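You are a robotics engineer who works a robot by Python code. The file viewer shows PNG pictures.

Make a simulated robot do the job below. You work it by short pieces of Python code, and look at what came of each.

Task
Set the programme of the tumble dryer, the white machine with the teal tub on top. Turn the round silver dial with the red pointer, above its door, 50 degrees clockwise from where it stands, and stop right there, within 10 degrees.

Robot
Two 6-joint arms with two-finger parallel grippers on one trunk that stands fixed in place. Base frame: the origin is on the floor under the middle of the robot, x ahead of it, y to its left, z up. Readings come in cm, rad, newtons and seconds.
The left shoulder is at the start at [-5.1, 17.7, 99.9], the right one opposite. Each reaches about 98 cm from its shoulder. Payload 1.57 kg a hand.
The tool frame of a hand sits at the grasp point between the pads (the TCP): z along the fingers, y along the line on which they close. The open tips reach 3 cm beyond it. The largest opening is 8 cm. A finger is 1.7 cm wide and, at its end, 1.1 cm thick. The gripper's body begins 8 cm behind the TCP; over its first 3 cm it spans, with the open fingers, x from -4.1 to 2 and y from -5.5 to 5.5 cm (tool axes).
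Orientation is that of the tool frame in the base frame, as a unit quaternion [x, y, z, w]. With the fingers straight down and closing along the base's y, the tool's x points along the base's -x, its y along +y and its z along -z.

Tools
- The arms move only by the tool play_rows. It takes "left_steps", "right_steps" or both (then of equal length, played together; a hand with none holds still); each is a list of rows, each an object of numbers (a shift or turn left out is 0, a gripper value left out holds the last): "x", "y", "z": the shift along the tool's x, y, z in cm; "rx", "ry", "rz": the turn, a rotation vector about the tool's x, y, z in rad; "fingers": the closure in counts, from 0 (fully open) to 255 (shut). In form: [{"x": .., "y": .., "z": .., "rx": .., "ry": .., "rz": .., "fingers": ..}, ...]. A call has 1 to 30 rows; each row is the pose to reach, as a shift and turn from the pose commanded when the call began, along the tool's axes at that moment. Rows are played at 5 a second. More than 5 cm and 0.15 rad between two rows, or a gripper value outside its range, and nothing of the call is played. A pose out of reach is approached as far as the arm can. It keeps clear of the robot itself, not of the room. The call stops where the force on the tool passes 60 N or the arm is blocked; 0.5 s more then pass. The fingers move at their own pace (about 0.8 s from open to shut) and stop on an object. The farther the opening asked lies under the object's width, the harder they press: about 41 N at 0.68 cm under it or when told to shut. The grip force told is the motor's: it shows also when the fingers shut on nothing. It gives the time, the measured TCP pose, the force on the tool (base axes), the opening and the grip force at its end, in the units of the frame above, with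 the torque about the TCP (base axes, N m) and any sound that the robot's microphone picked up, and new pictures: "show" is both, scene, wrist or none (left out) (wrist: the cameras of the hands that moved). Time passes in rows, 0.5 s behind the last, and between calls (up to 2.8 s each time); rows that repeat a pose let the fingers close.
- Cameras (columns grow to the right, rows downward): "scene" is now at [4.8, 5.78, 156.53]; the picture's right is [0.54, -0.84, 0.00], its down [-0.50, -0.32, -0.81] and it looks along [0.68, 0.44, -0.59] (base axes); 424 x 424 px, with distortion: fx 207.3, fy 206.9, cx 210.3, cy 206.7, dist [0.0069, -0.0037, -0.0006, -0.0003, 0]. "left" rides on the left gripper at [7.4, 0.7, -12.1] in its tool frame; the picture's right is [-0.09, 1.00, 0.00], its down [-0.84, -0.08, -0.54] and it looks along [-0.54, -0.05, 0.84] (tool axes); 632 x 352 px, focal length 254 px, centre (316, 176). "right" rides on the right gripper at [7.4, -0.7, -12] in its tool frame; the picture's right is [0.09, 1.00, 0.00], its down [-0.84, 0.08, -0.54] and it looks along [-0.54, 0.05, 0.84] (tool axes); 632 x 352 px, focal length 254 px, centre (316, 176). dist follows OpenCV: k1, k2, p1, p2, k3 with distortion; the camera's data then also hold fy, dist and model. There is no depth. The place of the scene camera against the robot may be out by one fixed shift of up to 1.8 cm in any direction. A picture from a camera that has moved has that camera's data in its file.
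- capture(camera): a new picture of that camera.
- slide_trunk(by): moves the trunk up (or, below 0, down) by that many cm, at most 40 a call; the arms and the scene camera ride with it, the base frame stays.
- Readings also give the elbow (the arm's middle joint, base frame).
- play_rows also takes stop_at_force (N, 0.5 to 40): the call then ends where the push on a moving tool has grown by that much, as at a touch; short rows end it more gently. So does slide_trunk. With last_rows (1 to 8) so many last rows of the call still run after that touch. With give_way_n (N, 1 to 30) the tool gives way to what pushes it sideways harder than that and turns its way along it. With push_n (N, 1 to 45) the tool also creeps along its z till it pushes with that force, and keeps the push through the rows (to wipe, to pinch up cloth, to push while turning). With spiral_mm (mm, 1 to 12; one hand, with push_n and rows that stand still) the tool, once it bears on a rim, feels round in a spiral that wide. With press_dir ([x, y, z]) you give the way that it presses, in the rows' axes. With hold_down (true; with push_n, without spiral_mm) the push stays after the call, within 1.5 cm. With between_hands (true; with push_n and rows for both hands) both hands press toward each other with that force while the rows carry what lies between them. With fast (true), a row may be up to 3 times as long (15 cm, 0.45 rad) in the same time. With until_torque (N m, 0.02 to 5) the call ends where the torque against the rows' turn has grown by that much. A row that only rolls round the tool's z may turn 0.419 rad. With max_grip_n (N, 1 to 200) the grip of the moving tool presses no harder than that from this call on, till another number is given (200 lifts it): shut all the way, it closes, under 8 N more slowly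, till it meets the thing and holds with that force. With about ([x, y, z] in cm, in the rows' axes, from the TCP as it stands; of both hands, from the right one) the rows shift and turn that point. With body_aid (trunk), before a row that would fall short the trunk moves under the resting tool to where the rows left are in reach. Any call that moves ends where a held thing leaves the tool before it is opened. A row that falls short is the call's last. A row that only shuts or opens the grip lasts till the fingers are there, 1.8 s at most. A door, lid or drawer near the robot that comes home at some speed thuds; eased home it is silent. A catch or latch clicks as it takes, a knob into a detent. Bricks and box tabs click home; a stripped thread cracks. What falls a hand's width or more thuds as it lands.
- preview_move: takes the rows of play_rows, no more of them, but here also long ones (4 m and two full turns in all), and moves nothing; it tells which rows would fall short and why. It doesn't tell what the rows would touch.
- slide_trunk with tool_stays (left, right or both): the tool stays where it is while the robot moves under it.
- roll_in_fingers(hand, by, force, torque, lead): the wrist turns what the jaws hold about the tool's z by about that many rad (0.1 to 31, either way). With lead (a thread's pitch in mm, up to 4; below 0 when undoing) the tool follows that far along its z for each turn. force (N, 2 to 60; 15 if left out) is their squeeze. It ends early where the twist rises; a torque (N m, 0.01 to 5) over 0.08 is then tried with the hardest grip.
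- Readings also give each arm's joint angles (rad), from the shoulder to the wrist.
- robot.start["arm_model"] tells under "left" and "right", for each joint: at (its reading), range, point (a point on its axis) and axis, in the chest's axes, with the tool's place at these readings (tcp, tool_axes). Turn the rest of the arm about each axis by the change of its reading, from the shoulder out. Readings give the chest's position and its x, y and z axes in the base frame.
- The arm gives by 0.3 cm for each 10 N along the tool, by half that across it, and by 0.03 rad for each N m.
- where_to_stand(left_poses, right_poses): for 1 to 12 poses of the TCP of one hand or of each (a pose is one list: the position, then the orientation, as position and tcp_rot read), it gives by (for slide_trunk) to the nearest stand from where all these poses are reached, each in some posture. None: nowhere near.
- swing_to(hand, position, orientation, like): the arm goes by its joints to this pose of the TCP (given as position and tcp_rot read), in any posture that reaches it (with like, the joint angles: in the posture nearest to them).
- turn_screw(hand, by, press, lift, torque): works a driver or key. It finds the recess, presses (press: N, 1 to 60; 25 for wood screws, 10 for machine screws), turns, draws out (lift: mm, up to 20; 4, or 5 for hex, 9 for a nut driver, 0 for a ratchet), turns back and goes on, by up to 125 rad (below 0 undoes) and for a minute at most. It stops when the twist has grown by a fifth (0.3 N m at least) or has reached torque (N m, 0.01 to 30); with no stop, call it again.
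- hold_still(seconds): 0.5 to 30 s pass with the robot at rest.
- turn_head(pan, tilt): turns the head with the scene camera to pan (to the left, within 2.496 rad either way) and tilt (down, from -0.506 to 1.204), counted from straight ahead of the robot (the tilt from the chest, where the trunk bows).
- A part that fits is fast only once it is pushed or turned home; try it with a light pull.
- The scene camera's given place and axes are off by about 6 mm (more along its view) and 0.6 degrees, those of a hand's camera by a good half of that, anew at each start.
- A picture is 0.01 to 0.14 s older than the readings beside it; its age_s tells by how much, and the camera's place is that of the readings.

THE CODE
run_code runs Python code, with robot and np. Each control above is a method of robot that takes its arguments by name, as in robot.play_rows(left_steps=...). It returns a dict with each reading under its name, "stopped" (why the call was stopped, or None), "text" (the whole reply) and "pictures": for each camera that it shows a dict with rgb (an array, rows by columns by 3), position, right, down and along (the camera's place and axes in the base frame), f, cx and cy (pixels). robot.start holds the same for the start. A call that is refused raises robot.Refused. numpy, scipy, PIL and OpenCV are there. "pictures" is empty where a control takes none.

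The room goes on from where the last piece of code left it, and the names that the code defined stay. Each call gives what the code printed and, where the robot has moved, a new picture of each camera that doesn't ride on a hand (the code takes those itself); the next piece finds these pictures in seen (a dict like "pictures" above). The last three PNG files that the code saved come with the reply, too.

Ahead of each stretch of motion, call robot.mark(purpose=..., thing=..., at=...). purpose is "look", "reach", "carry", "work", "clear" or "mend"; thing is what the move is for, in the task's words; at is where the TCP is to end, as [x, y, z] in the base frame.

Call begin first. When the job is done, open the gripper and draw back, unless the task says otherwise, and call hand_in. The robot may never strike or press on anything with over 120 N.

Request:
begin()

```text
The code runs in /workdir/runs/start0.
t: 0.0
left_position: [38.53, 42.4, 125.91]
left_tcp_rot: [0.0, 1.0, 0.0, 0.0]
left_contact_force: [-0.8, 1.0, -0.3]
left_torque: [-0.02, -0.04, -0.03]
left_gripper_width: 8.02
left_finger_force: 0.0
left_joint angles: [0.592, 0.309, 0.0, 0.853, 0.077, 1.457, -0.595]
left_elbow: [8.01, 23.36, 131.21]
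right_position: [41.29, -0.09, 126.49]
right_tcp_rot: [0.0, 1.0, -0.001, 0.0]
right_contact_force: [0.6, 0.4, -0.4]
right_torque: [-0.02, -0.02, 0.01]
right_gripper_width: 8.02
right_finger_force: 0.0
right_joint angles: [-0.417, 0.295, 0.0, 0.82, -0.056, 1.445, 0.421]
right_elbow: [8.05, -13.77, 131.24]
trunk travel left (down, up): [-28.1, 4.7]
chest position: [-8.07, -0.04, 100.26]
chest axes: [[0.9907, 0.0004, -0.1361], [-0.0004, 1.0, 0.0], [0.1361, 0.0001, 0.9907]]
head pan, tilt: [0.574, 0.635]
at 0 s; pictures: scene
```

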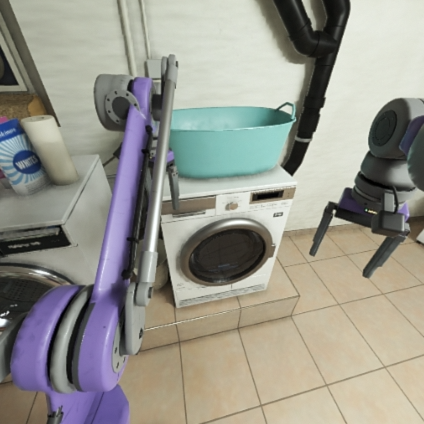

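```python
from PIL import Image
import json
s=robot.start
print({k:v for k,v in s.items() if k not in('pictures','text')})
p=s['pictures']['scene']
print({k:v for k,v in p.items() if k!='rgb'})
im=Image.fromarray(p['rgb'])
im.resize((1272,1272),Image.BICUBIC).save('a.png')
im.crop((190,175,280,235)).resize((1080,720),Image.BICUBIC).save('b.png')
c=robot.capture(camera='left')
print({k:v for k,v in c['pictures']['left'].items() if k!='rgb'})
Image.fromarray(c['pictures']['left']['rgb']).save('c.png')
```

```text
{'stopped': None, 't': 0.0, 'left_position': [38.53, 42.4, 125.91], 'left_tcp_rot': [0.0, 1.0, 0.0, 0.0], 'left_contact_force': [-0.8, 1.0, -0.3], 'left_torque': [-0.02, -0.04, -0.03], 'left_gripper_width': 8.02, 'left_finger_force': 0.0, 'left_joint angles': [0.592, 0.309, 0.0, 0.853, 0.077, 1.457, -0.595], 'left_elbow': [8.01, 23.36, 131.21], 'right_position': [41.29, -0.09, 126.49], 'right_tcp_rot': [0.0, 1.0, -0.001, 0.0], 'right_contact_force': [0.6, 0.4, -0.4], 'right_torque': [-0.02, -0.02, 0.01], 'right_gripper_width': 8.02, 'right_finger_force': 0.0, 'right_joint angles': [-0.417, 0.295, 0.0, 0.82, -0.056, 1.445, 0.421], 'right_elbow': [8.05, -13.77, 131.24], 'trunk travel left (down, up)': [-28.1, 4.7], 'chest position': [-8.07, -0.04, 100.26], 'chest axes': [[0.9907, 0.0004, -0.1361], [-0.0004, 1.0, 0.0], [0.1361, 0.0001, 0.9907]], 'head pan, tilt': [0.574, 0.635], 'arm_model': {'left': {'at': [0.59132, 0.3084, 0.0, 0.85416, 0.07645, 1.45752, -0.59516], 'range': [[-2.25147, 2.25147], [-0.90757, 1.46608], [0.0, 0.0], [0.48869, 2.9147], [-2.86234, 2.86234], [-2.00713, 2.00713], [-3.00197, 3.00197]], 'point': [[3.0, 17.66, -16.19], [3.0, 17.66, 0.0], [5.6, 19.4, 9.81], [11.65, 23.46, 32.7], [31.48, 36.78, 53.51], [39.79, 42.35, 53.51], [40.67, 42.35, 47.07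]], 'axis': [[0.0, 0.0, 1.0], [0.0, 0.0, 0.0], [0.0, 0.0, 0.0], [0.0, 0.0, 0.0], [-0.8302, -0.5574, 0.0], [-0.5558, 0.8278, -0.0764], [-0.1361, 0.0, 0.9907]], 'slides': [False, False, False, False, False, False, False], 'tcp': [42.78, 42.35, 31.71], 'tool_axes': [[-0.9907, -0.0005, -0.1361], [-0.0004, 1.0, -0.0001], [0.1361, 0.0, -0.9907]]}, 'right': {'at': [-0.41713, 0.29548, 0.0, 0.81996, -0.05568, 1.44583, 0.42028], 'range': [[-2.25147, 2.25147], [-0.90757, 1.46608], [0.0, 0.0], [0.48869, 2.9147], [-2.86234, 2.86234], [-2.00713, 2.00713], [-3.00197, 3.00197]], 'point': [[3.0, -17.66, -16.19], [3.0, -17.66, 0.0], [5.74, -16.44, 9.85], [12.14, -13.61, 32.83], [33.31, -4.22, 54.45], [42.45, -0.17, 54.45], [43.34, -0.17, 48.01]], 'axis': [[0.0, 0.0, -1.0], [0.0, 0.0, 0.0], [0.0, 0.0, 0.0], [0.0, 0.0, 0.0], [0.9142, 0.4052, 0.0], [-0.4046, 0.9128, -0.0556], [0.1363, 0.0, -0.9907]], 'slides': [False, False, False, False, False, False, False], 'tcp': [45.45, -0.17, 32.65], 'tool_axes': [[-0.9907, -0.0004, -0.1363], [-0.0004, 1.0, 0.0], [0.1363, 0.0, -0.9907]]}}}
{'position': array([  4.8 ,   5.78, 156.53]), 'right': array([ 0.5434, -0.8395,  0.    ]), 'down': array([-0.4976, -0.3221, -0.8054]), 'along': array([ 0.6761,  0.4376, -0.5928]), 'f': 207.3, 'cx': 210.3, 'cy': 206.7, 'fy': 206.9, 'dist': array([ 0.0069, -0.0037, -0.0006, -0.0003,  0.    ]), 'model': 'radial', 'age_s': 0.103}
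{'position': array([ 31.19,  42.86, 137.98]), 'right': array([9.100e-02, 9.958e-01, 7.000e-04]), 'down': array([ 0.8366, -0.0769,  0.5425]), 'along': array([ 0.5402, -0.0488, -0.8401]), 'f': 253.6, 'cx': 316.0, 'cy': 176.0, 'age_s': 0.116}
at 0 s; pictures: a.png, b.png, c.png
```

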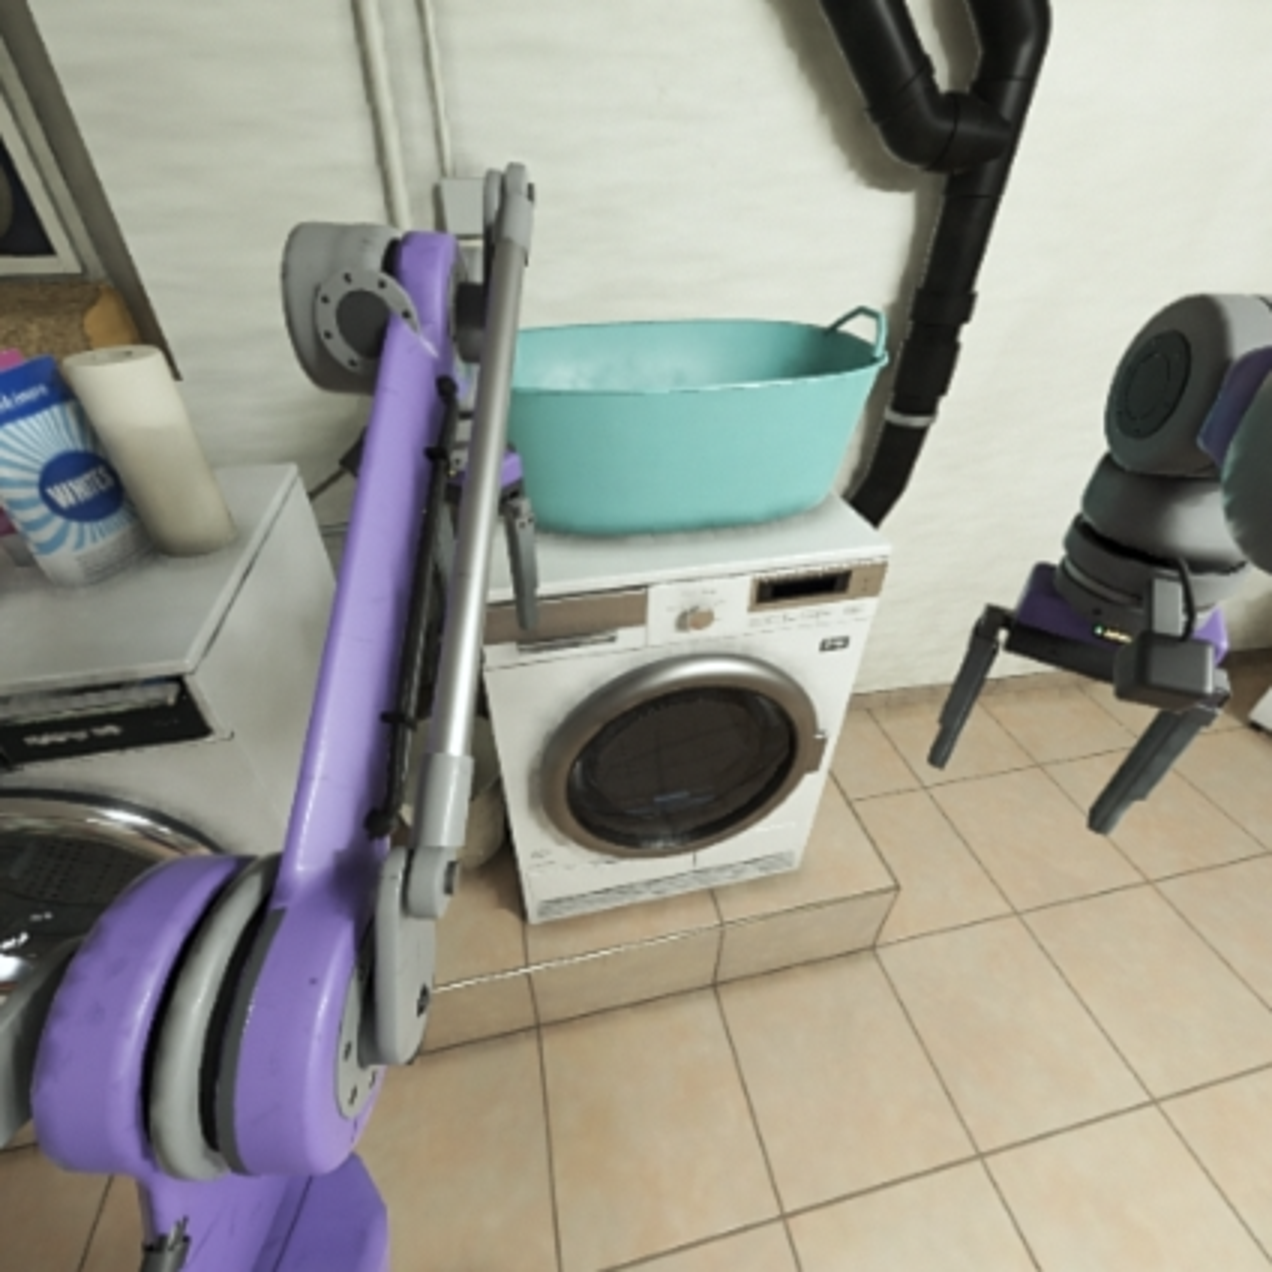

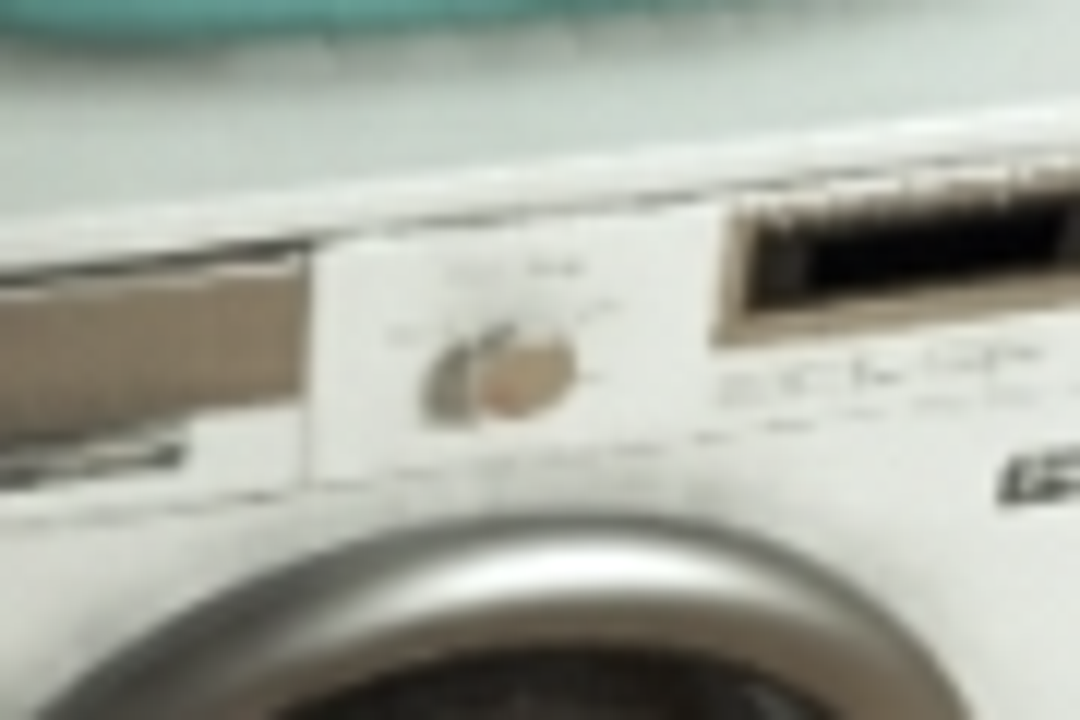

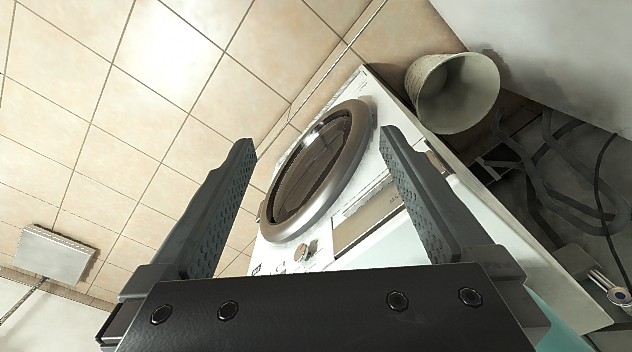

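```python
L0=c['pictures']['left']; S0=p
R0=robot.capture(camera='right')['pictures']['right']
print({k:v for k,v in R0.items() if k!='rgb'})
Image.fromarray(R0['rgb']).resize((1264,704),Image.BICUBIC).save('a.png')
Image.fromarray(L0['rgb']).crop((260,215,360,285)).resize((1200,840),Image.BICUBIC).save('b.png')
Image.fromarray(L0['rgb']).resize((1896,1056),Image.BICUBIC).save('c.png')
```

```text
{'position': array([ 34.11,  -0.84, 138.54]), 'right': array([-9.100e-02,  9.959e-01, -7.000e-04]), 'down': array([0.8369, 0.0769, 0.5419]), 'along': array([ 0.5398,  0.0488, -0.8404]), 'f': 253.6, 'cx': 316.0, 'cy': 176.0, 'age_s': 0.117}
at 0 s; pictures: a.png, b.png, c.png
```

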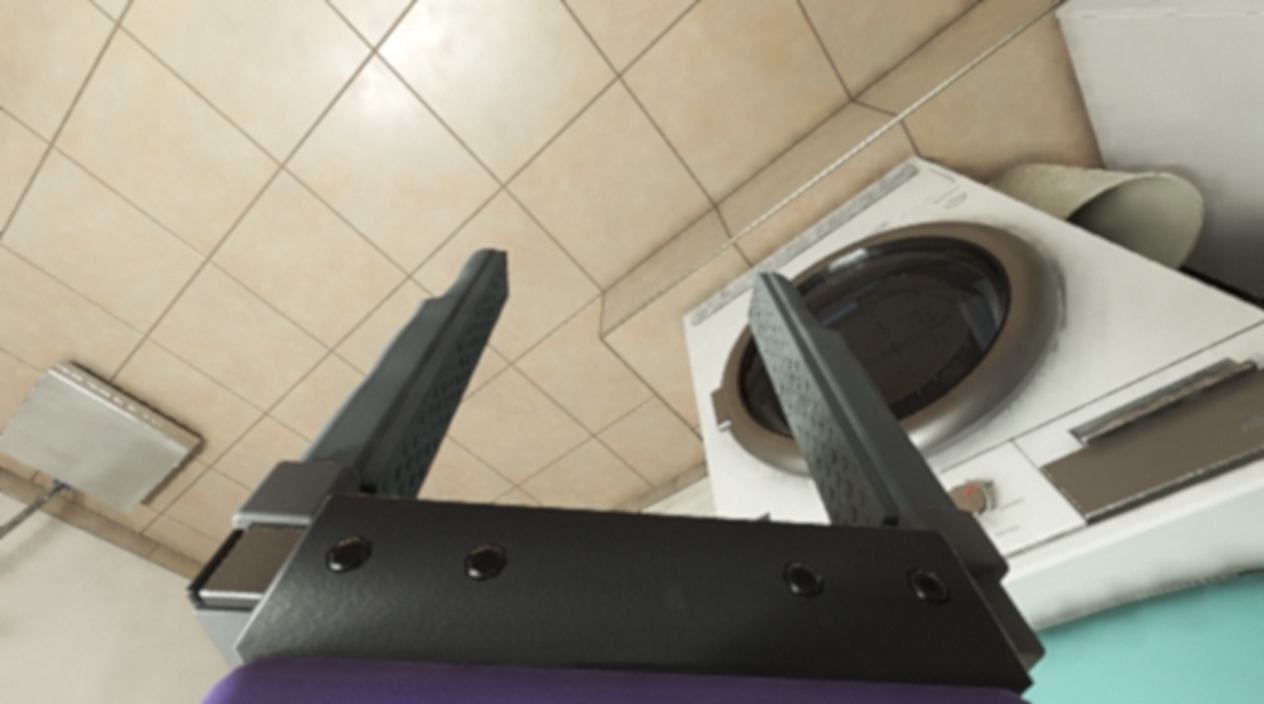

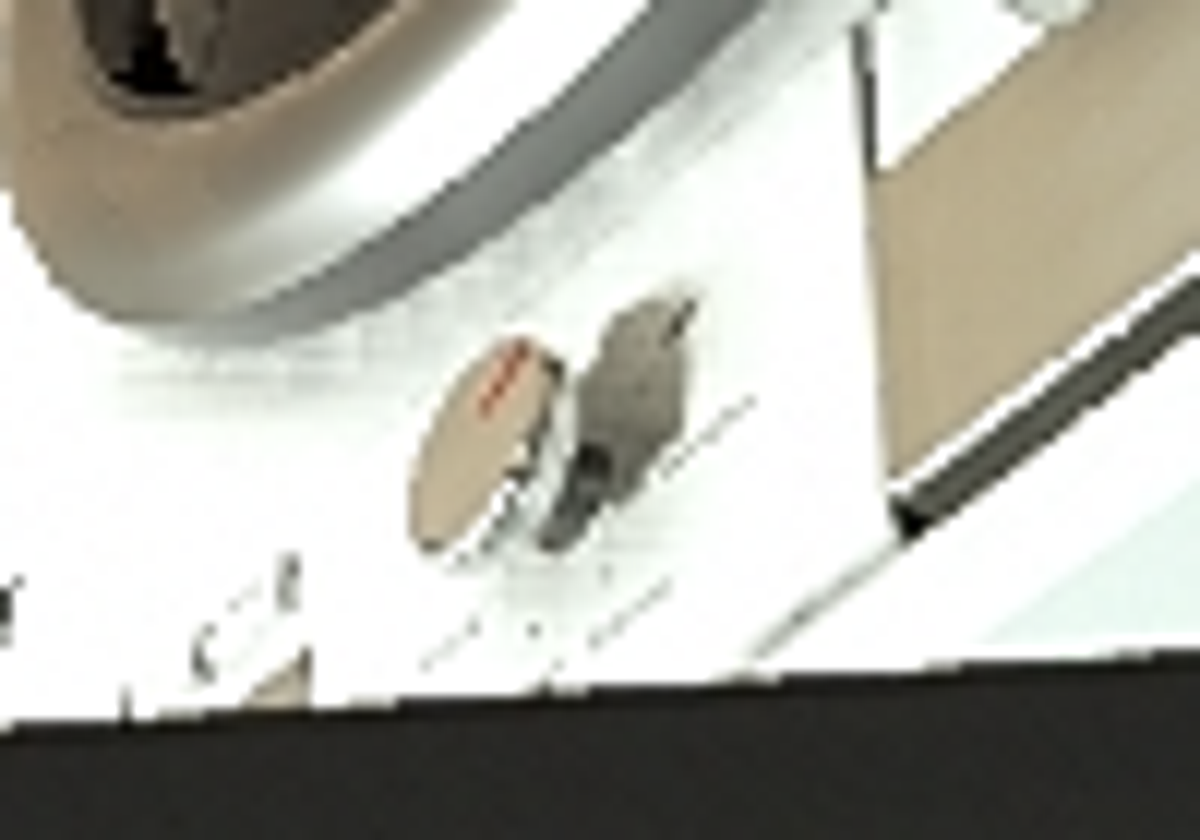

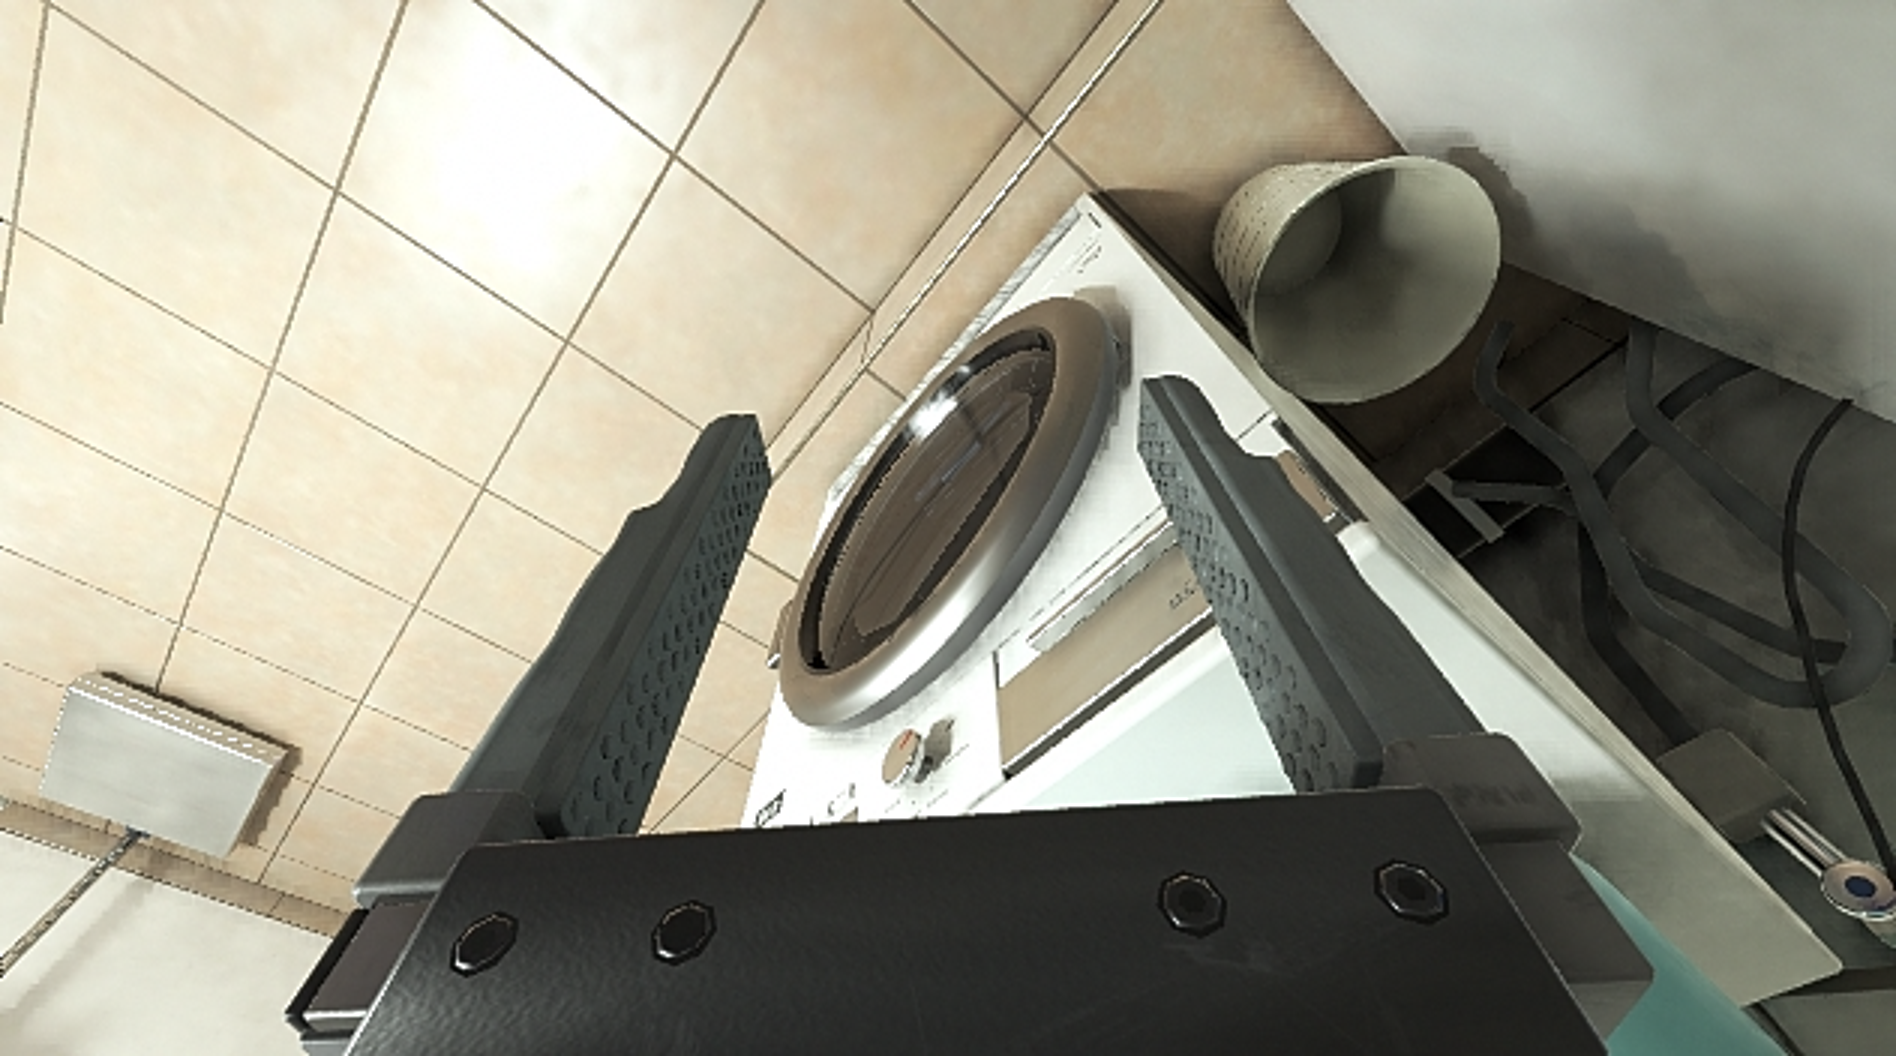

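```python
import cv2
def ray(P,u,v):
    if 'dist' in P:
        K=np.array([[P['f'],0,P['cx']],[0,P['fy'],P['cy']],[0,0,1.]])
        x,y=cv2.undistortPoints(np.array([[[u,v]]],float),K,np.array(P['dist']))[0,0]
    else:
        x,y=(u-P['cx'])/P['f'],(v-P['cy'])/P['f']
    d=P['along']+x*P['right']+y*P['down']
    return np.array(P['position']),d/np.linalg.norm(d)
def tri(obs):
    A=np.zeros((3,3));b=np.zeros(3);rs=[ray(*o) for o in obs]
    for o,d in rs:
        M=np.eye(3)-np.outer(d,d);A+=M;b+=M@o
    X=np.linalg.solve(A,b)
    return X,[round(float(np.linalg.norm(np.cross(X-o,d))),2) for o,d in rs]
def proj(P,X):
    q=np.array(X)-P['position'];z=q@P['along']
    return np.array([P['cx']+P['f']*(q@P['right'])/z,P['cy']+P.get('fy',P['f'])*(q@P['down'])/z])
print('dial',tri([(L0,300,252.1),(S0,233.9,206.4),(R0,483.5,249)]),tri([(L0,300,252.1),(R0,483.5,249)]))
print('drawer top right',tri([(L0,260+905/12,215+525/12),(S0,190+312/12,175+245/12),(R0,543.5,262)]))
print('drawer bottom right',tri([(L0,260+860/12,215+20/12),(S0,190+306/12,175+490/12),(R0,506.5,220)]))
print('bottom left',tri([(L0,1088/3,193/3),(S0,531/3,923/3),(R0,917/2,157/2)]))
print('bottom right',tri([(L0,828/3,492/3),(S0,799/3,870/3),(R0,685/2,317/2)]))
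Image.fromarray(R0['rgb']).crop((450,205,560,285)).resize((1320,960),Image.BICUBIC).save('a.png')
Image.fromarray(S0['rgb']).crop((150,160,310,320)).resize((1280,1280),Image.BICUBIC).save('b.png')
def onz(P,u,v,z):
    o,d=ray(P,u,v);return o+d*(z-o[2])/d[2]
# floor lines
for P,pts in((S0,[(420/3,1053/3),(540/3,1025/3),(716/3,985/3),(875/3,947/3),(1018/3,913/3),(1152/3,882/3)]),(L0,[(1026/3,118/3),(873/3,313/3),(675/3,155/3),(567/3,342/3),(483/3,490/3),(417/3,604/3)]),(R0,[(852/2,101/2),(718/2,207/2),(603/2,294/2),(511/2,363/2)])):
    print([onz(P,*q,0).round(1) for q in pts])
```

```text
dial (array([ 70.60033487,  36.14390435, 103.89243124]), [0.09, 0.13, 0.08]) (array([ 70.65407859,  36.08360829, 103.88020788]), [0.05, 0.05])
drawer top right (array([ 67.48725576,  43.11778788, 108.73542644]), [0.17, 0.32, 0.25])
drawer bottom right (array([67.20554126, 43.02104652, 98.09834278]), [0.14, 0.33, 0.25])
bottom left (array([51.01449208, 60.5252941 , 26.63021991]), [0.45, 0.54, 0.93])
bottom right (array([92.88178481, 17.35395276, 28.02969743]), [0.17, 0.7, 0.71])
[array([24.6, 73.3,  0. ]), array([43. , 54.8,  0. ]), array([72.1, 25.4,  0. ]), array([101.4,  -3.6,   0. ]), array([130.2, -32.2,   0. ]), array([159.4, -61.4,   0. ])]
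[array([43.2, 54.4,  0. ]), array([72.1, 25.5,  0. ]), array([43.3, -3.1,  0. ]), array([ 72.3, -32.1,   0. ]), array([101.6, -61.1,   0. ]), array([129.5, -89. ,   0. ])]
[array([44.9, 54.5,  0. ]), array([73.8, 26.4,  0. ]), array([103.1,  -3.4,   0. ]), array([131. , -32.1,   0. ])]
at 0 s; pictures: a.png, b.png
```

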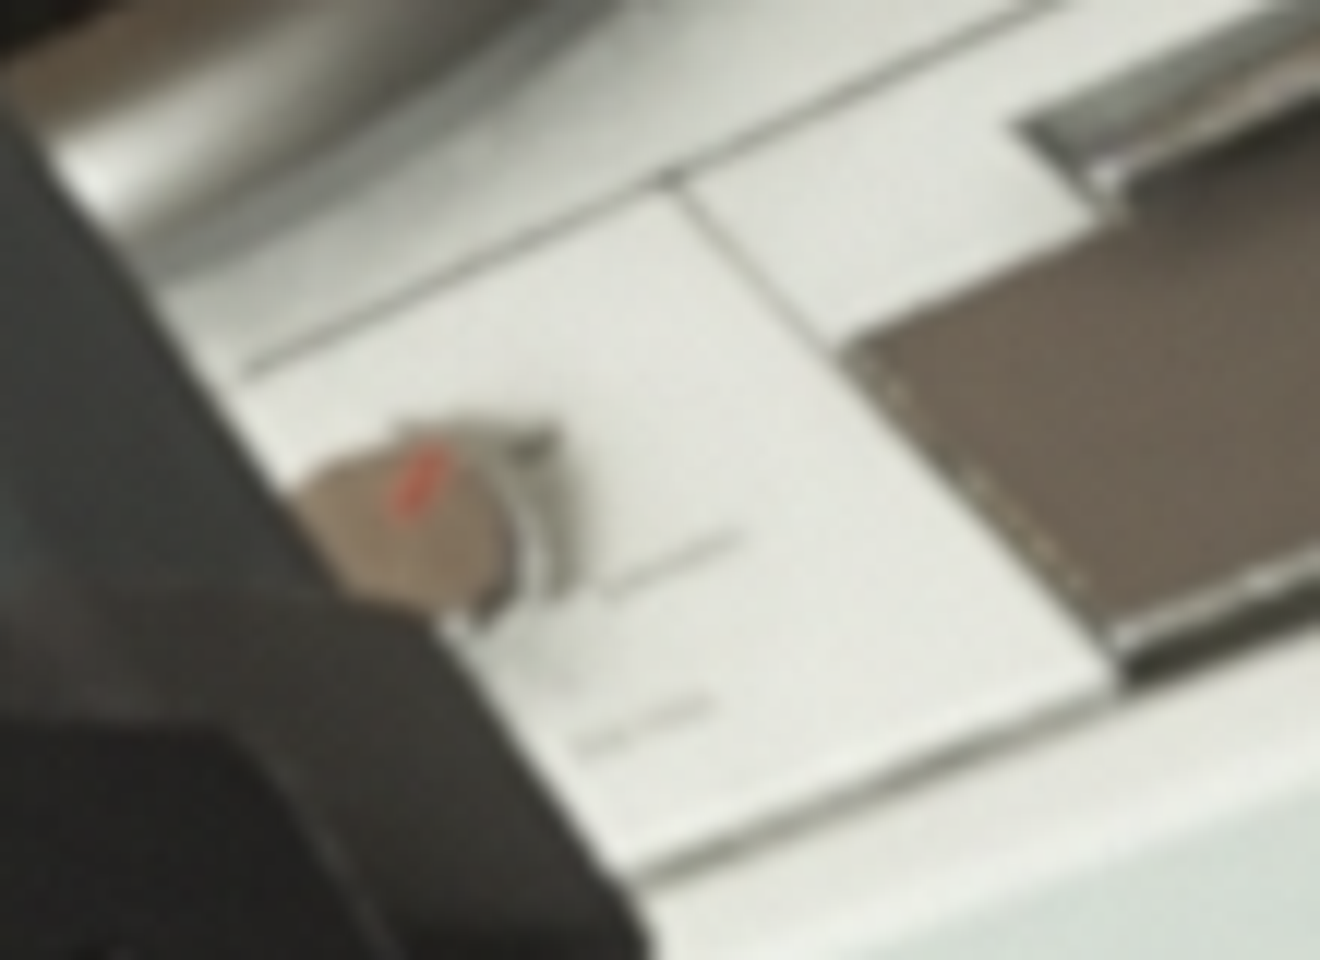

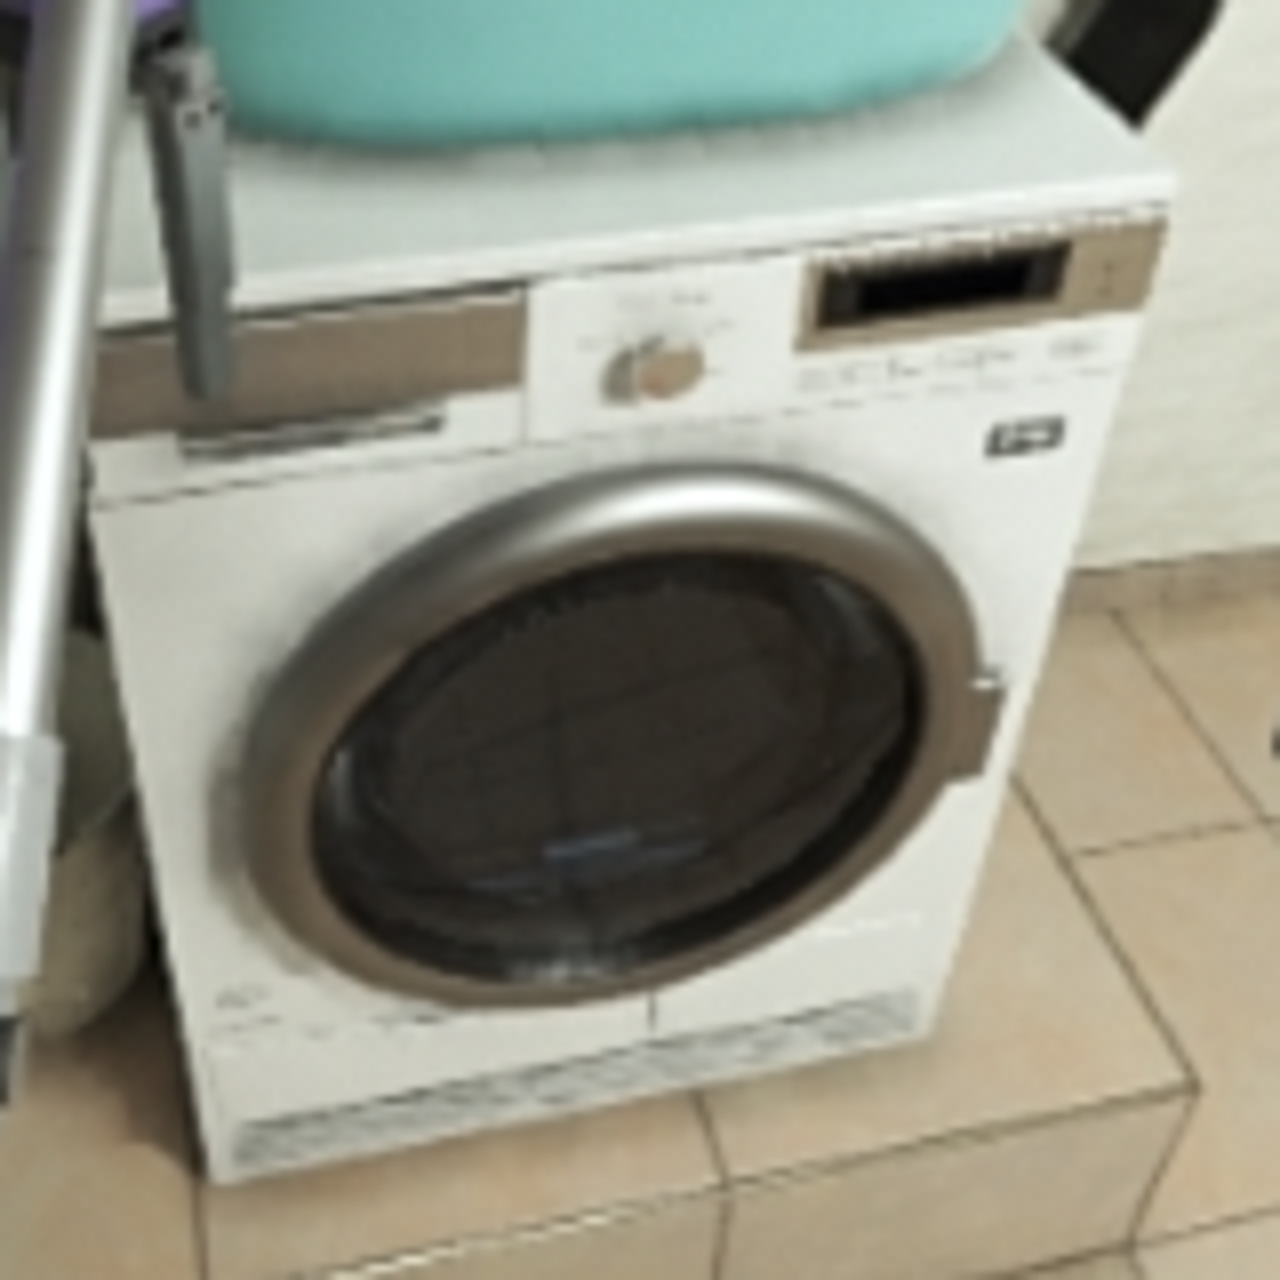

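```python
from scipy.spatial.transform import Rotation as Rot, Slerp
a=onz(S0,150+100/8,160+332/8,108.7);b=onz(S0,150+1165/8,160+207/8,108.7);print(a,b,np.degrees(np.arctan2(*(b-a)[[1,0]])))
a=onz(S0,150+100/8,160+507/8,98.1);b=onz(S0,150+1110/8,160+370/8,98.1);print(a,b,np.degrees(np.arctan2(*(b-a)[[1,0]])))
a=onz(R0,631,161.5,98.1);b=onz(R0,450+245/12,205+375/12,98.1);print(a,b,np.degrees(np.arctan2(*(b-a)[[1,0]])))
D=np.array([70.62,36.12,103.89]); n=np.array([1,1,0])/2**.5
def Rtool(roll,n=n):
    x=np.array([0,0,-1.]);x=x-n*(x@n);x/=np.linalg.norm(x);y=np.cross(n,x)
    return Rot.from_matrix(np.c_[x,y,n])*Rot.from_rotvec([0,0,roll])
def row(p0,R0_,p,R,f=None):
    d=R0_.inv().apply(np.array(p)-p0);r=(R0_.inv()*R).as_rotvec()
    o=dict(zip(('x','y','z','rx','ry','rz'),map(float,[*d,*r])))
    if f is not None:o['fingers']=f
    return o
p0=np.array(s['left_position']);Q0=Rot.from_quat(s['left_tcp_rot'])
for r0 in (0,-25):
    rr=np.radians(r0)
    rows=[row(p0,Q0,D-9*n,Rtool(rr)),row(p0,Q0,D-1*n,Rtool(rr)),row(p0,Q0,D-1*n,Rtool(rr+0.873))]
    print(r0,(Q0.inv()*Rtool(rr)).magnitude(),robot.preview_move(left_steps=rows)['text'])
    print(robot.where_to_stand(left_poses=[[*(D-k*n),*Rtool(q).as_quat()] for k,q in((9,rr),(1,rr),(1,rr+.873))])['text'])
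```

```text
[ 51.85855302  59.16866574 108.7       ] [ 93.52246507  17.43250749 108.7       ] -45.04963306512482
[50.1752466  59.53747928 98.1       ] [92.0482119 17.7163698 98.1      ] -44.96450024578695
[51.67758097 58.57023633 98.1       ] [72.910878   37.40727024 98.1       ] -44.904952399587984
0 1.7177715174584016 every row is in reach
by: 0.0
-25 1.9060300890122082 every row is in reach
by: 0.0
at 0 s; pictures: scene
```

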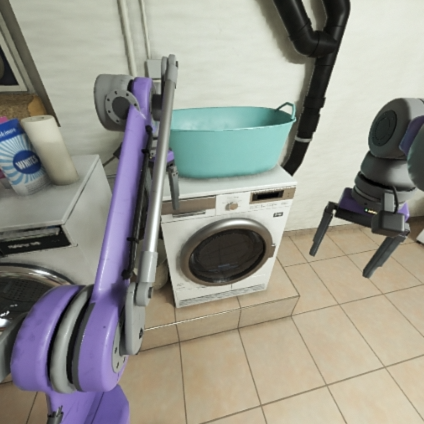

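```python
def path(p0,Q0,p1,Q1,N,f0=None,f1=None):
    rows=[];rv=(Q0.inv()*Q1).as_rotvec()
    for i in range(1,N+1):
        t=i/N;e=t*t*(3-2*t)
        f=None if f1 is None else int(round(f0+(f1-f0)*e))
        rows.append(row(p0,Q0,p0+(p1-p0)*e,Q0*Rot.from_rotvec(rv*e),f))
    return rows
p1=D-7.5*n;Q1=Rtool(0)
rows=path(p0,Q0,p1,Q1,20,0,60)
pv=robot.preview_move(left_steps=rows)['text'];print(pv)
if 'every row' in pv:
    robot.mark(purpose='reach',thing='round silver dial of the tumble dryer',at=[float(v) for v in p1])
    r=robot.play_rows(left_steps=rows,show='both');print(r['text'],p1,Q1.as_quat())
    L1=r['pictures']['left']
    Image.fromarray(L1['rgb']).resize((1896,1056),Image.BICUBIC).save('a.png')
```

```text
every row is in reach
t: 4.4
left_position: [65.32, 30.74, 104.03]
left_tcp_rot: [-0.27, 0.654, 0.269, 0.654]
left_contact_force: [0.3, -0.2, 0.1]
left_torque: [0.0, -0.02, -0.02]
left_gripper_width: 6.12
left_finger_force: 0.1
left_joint angles: [-0.045, 0.545, 0.0, 2.169, -1.7, 0.84, 1.756]
left_elbow: [16.19, 16.87, 126.59]
right_position: [41.28, -0.09, 126.5]
right_tcp_rot: [0.0, 1.0, -0.001, 0.0]
right_contact_force: [-0.4, 0.6, 0.0]
right_torque: [0.01, -0.02, 0.01]
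right_gripper_width: 8.02
right_finger_force: 0.1
right_joint angles: [-0.417, 0.295, 0.0, 0.82, -0.056, 1.445, 0.421]
right_elbow: [8.05, -13.77, 131.24]
left joints allow a turn about the tool's z of: [4.712, -1.222]
trunk travel left (down, up): [-28.1, 4.7]
chest position: [-8.07, -0.04, 100.26]
chest axes: [[0.9907, 0.0, -0.136], [0.0, 1.0, 0.0], [0.136, 0.0, 0.9907]]
head pan, tilt: [0.574, 0.635] [ 65.31669914  30.81669914 103.89      ] [-0.27059805  0.65328148  0.27059805  0.65328148]
at 4 s; pictures: scene, a.png
```

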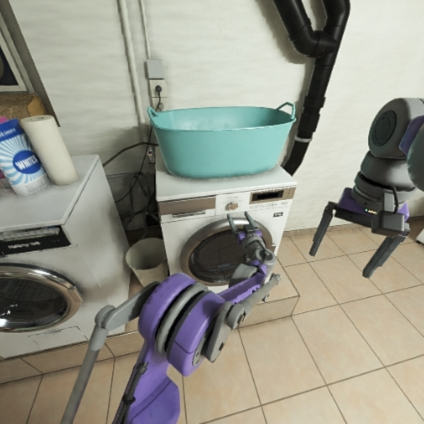

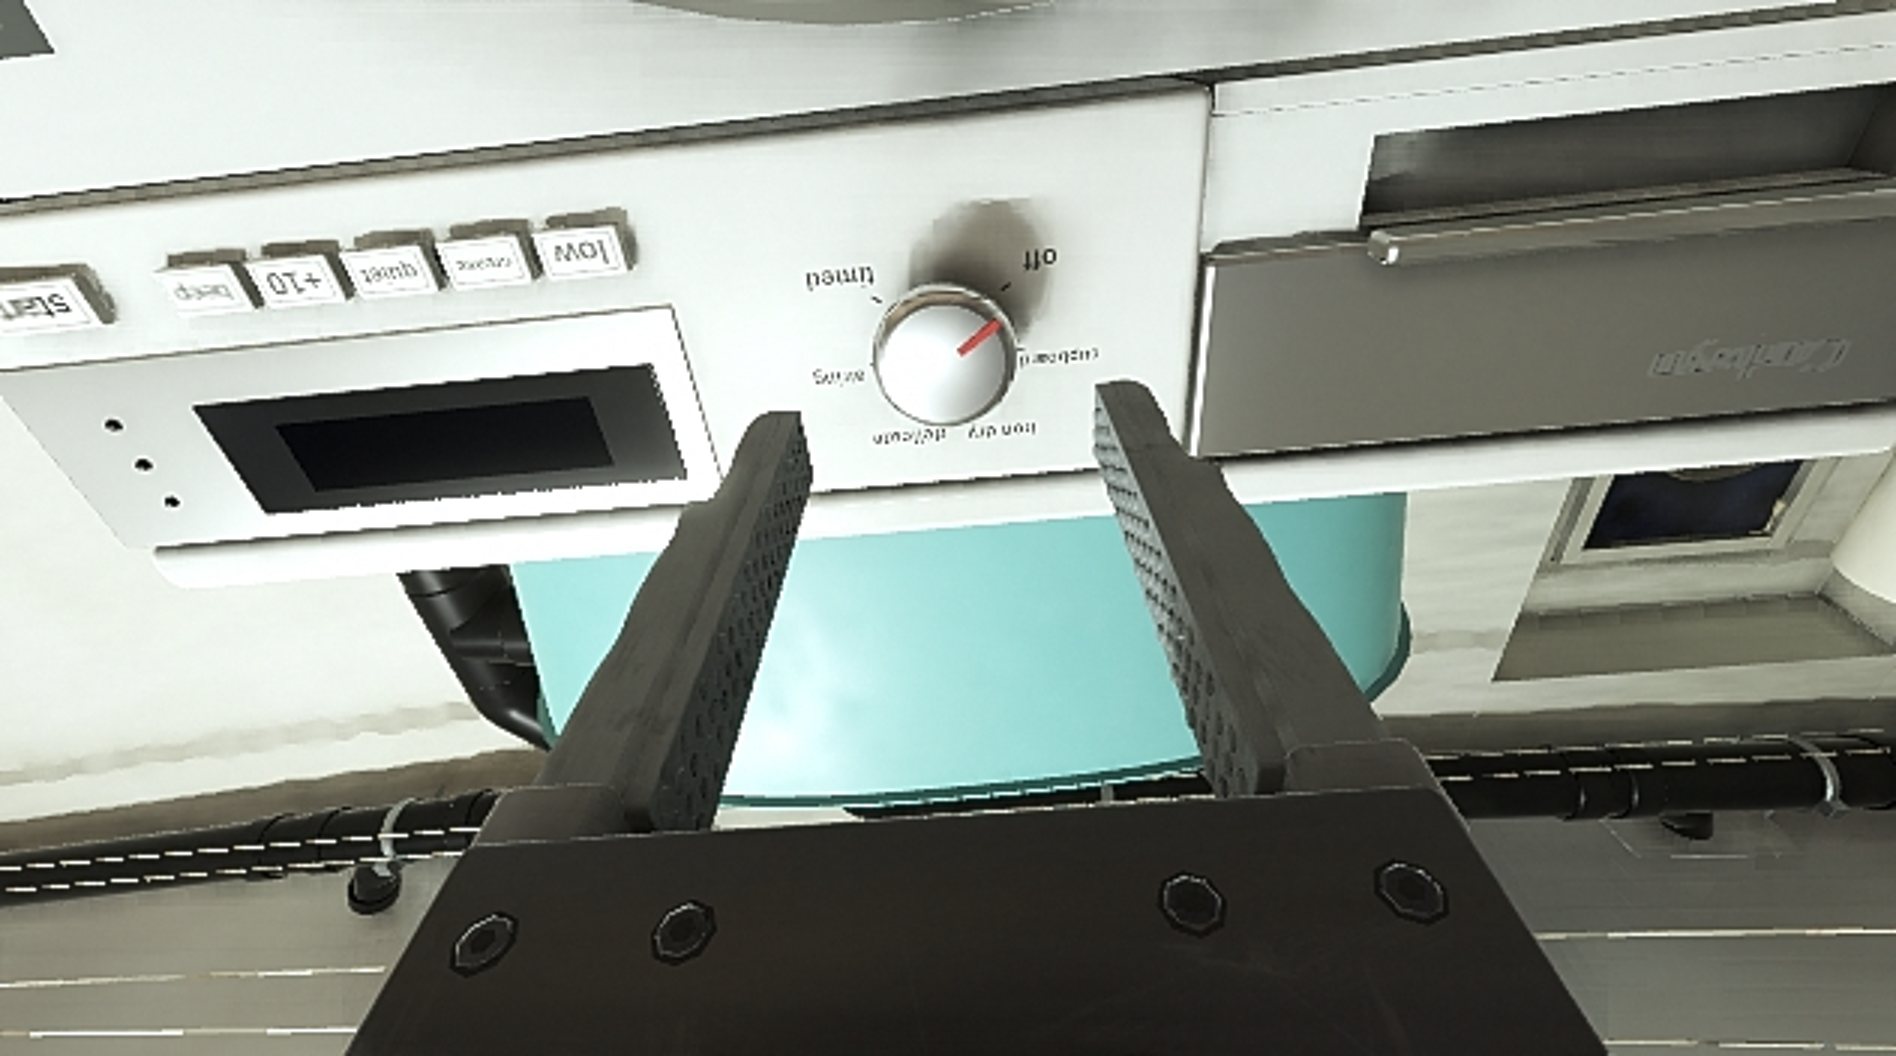

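```python
Image.fromarray(L1['rgb']).crop((275,80,355,155)).resize((1200,1125),Image.BICUBIC).save('a.png')
print(proj(L1,D))
print('dial',tri([(L0,300,252.1),(L1,943/3,364/3)]),tri([(L0,300,252.1),(L1,943/3,364/3),(S0,233.9,206.4),(R0,483.5,249)]))
for nm,o in (('dbr',[(L0,260+860/12,215+20/12),(L1,1212/3,85/3)]),('dtr',[(L0,260+905/12,215+525/12),(L1,1192/3,459/3)]),('dmid',[(L0,260+875/12,215+178/12),(L1,1203/3,255/3)]),('ptr out',[(L0,260+523/12,215+343/12),(L1,998/3,324/3)]),('ptr in',[(L0,260+483/12,215+415/12),(L1,960/3,351/3)]),('off tick',[(L0,260+682/12,215+318/12),(L1,1040/3,260/3)])):
    X,e=tri(o);print(nm,X.round(2),e,round(X@n,2))
ex=np.array([1,-1,0])/2**.5; ez=np.array([0,0,1.])
def rect(P,C,half=5,S=800):
    g=(np.arange(S)+.5)/S*2*half-half
    X=C+g[None,:,None]*ex-g[:,None,None]*ez
    q=X-P['position'];z=q@P['along']
    u=P['cx']+P['f']*(q@P['right'])/z-.5;v=P['cy']+P['f']*(q@P['down'])/z-.5
    im=cv2.remap(P['rgb'],u.astype('f4'),v.astype('f4'),cv2.INTER_CUBIC)
    return im
im=rect(L1,D);cv2.circle(im,(400,400),int(1.8*80),(0,255,0),1);cv2.drawMarker(im,(400,400),(0,0,255));Image.fromarray(im).save('b.png')
im=rect(L1,D+2.5*n);cv2.circle(im,(400,400),int(2*80),(0,255,0),1);cv2.drawMarker(im,(400,400),(0,0,255));Image.fromarray(im).save('c.png')
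```

```text
[316.92771422 120.32104824]
dial (array([ 70.76112665,  36.02774497, 103.92032449]), [0.07, 0.07]) (array([ 70.65079663,  36.0955795 , 103.89676337]), [0.04, 0.19, 0.2, 0.07])
dbr [67.24 42.85 98.14] [0.07, 0.07] 77.85
dtr [ 67.08  43.02 108.87] [0.1, 0.1] 77.85
dmid [ 67.04  42.86 102.23] [0.12, 0.12] 77.72
ptr out [ 69.49  36.88 102.89] [0.03, 0.03] 75.22
ptr in [ 70.32  36.18 103.59] [0.02, 0.02] 75.31
off tick [ 70.17  39.47 101.95] [0.03, 0.03] 77.53
at 4 s; pictures: a.png, b.png, c.png
```

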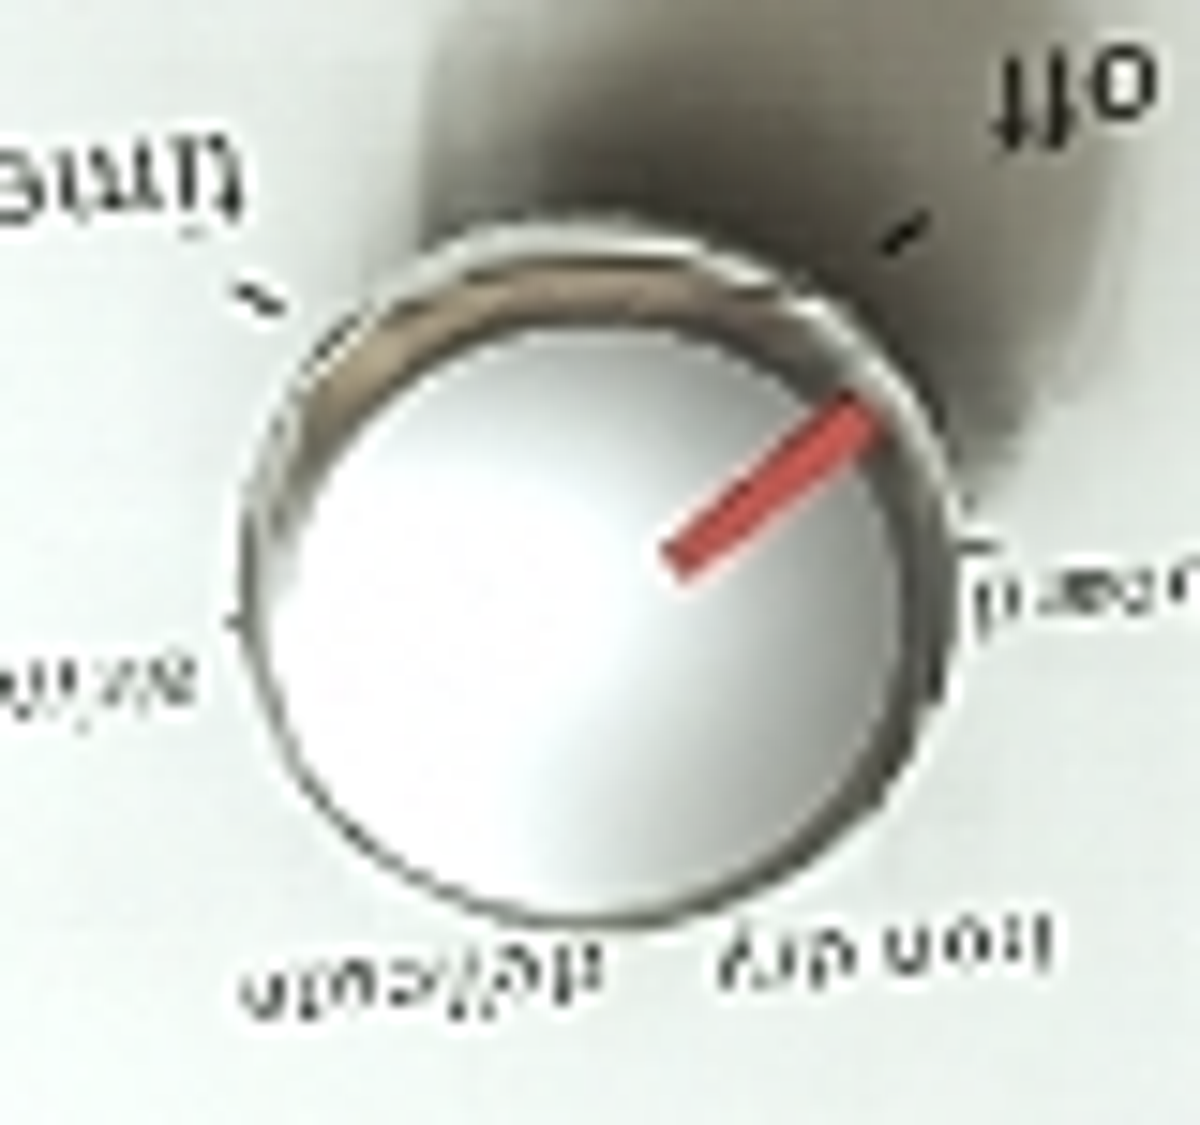

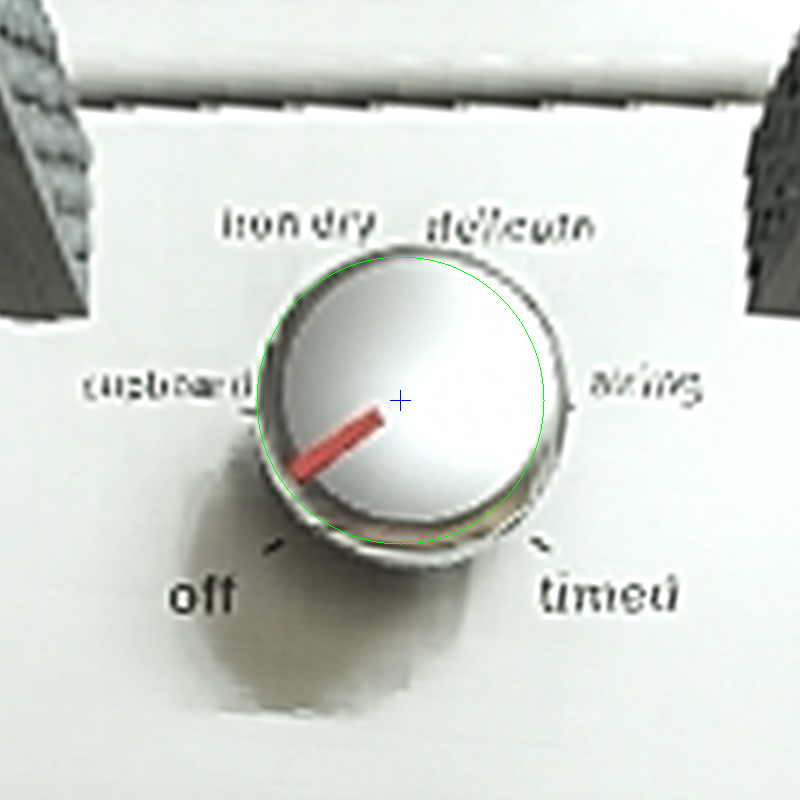

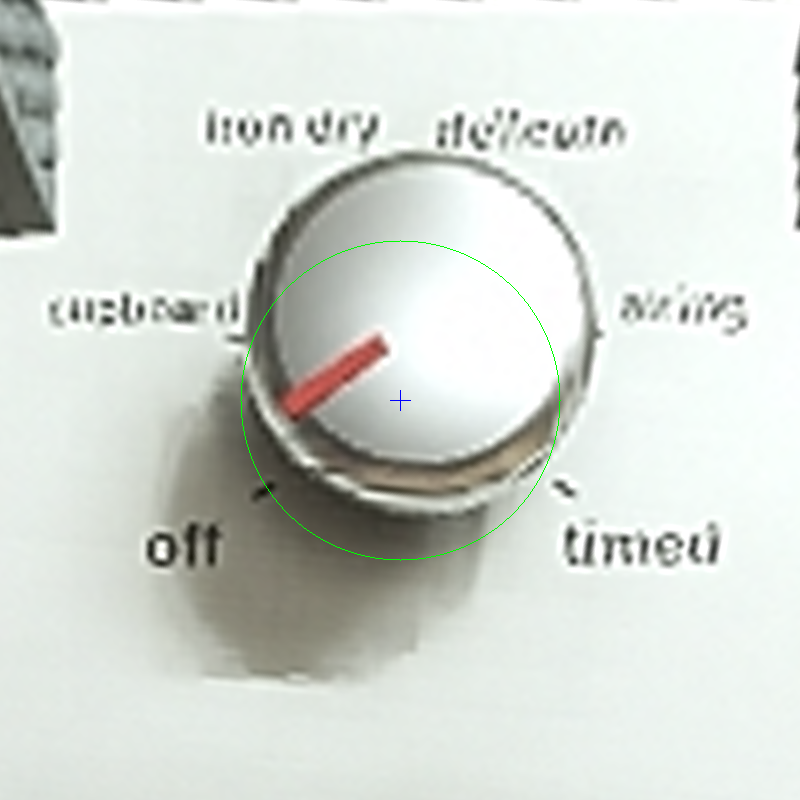

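```python
pm=np.array(r['left_position']);Qm=Rot.from_quat(r['left_tcp_rot'])
def onplane(P,u,v,C,nn):
    o,d=ray(P,u,v);return o+d*((C-o)@nn)/(d@nn)
zt=Qm.apply([0,0,1])
for q in [(799,412),(812,470),(1097,383),(1093,443)]:
    print(Qm.inv().apply(onplane(L1,q[0]/3,q[1]/3,pm+3*zt,zt)-pm).round(2))
def pointer(P,C):
    im=rect(P,C,2.5,500).astype(int)
    m=(im[...,0]-im[...,1]>45)&(im[...,0]-im[...,2]>45)&(im[...,0]>1.5*im[...,1])
    yy,xx=np.nonzero(m);pts=np.c_[xx-250,250-yy]/100.
    c_=pts.mean(0);w,V=np.linalg.eigh(np.cov(pts.T));d=V[:,1]*np.sign(V[:,1]@c_)
    return np.degrees(np.arctan2(*d)),np.degrees(np.arctan2(*c_)),c_,len(xx)
D2=D+0.19*ex+0.1*ez
print(D2,pointer(L1,D2))
Image.fromarray(L1['rgb']).crop((235,110,405,180)).resize((1700,700),Image.BICUBIC).save('a.png')
```

```text
[ 0.99 -3.15  3.  ]
[-0.43 -3.14  3.  ]
[1.06 3.24 3.  ]
[-0.35  3.17  3.  ]
[ 70.75435029  35.98564971 103.99      ] (np.float64(-124.3650951524927), np.float64(-123.7678372901642), array([-1.04731052, -0.70026223]), 3127)
at 4 s; pictures: a.png
```

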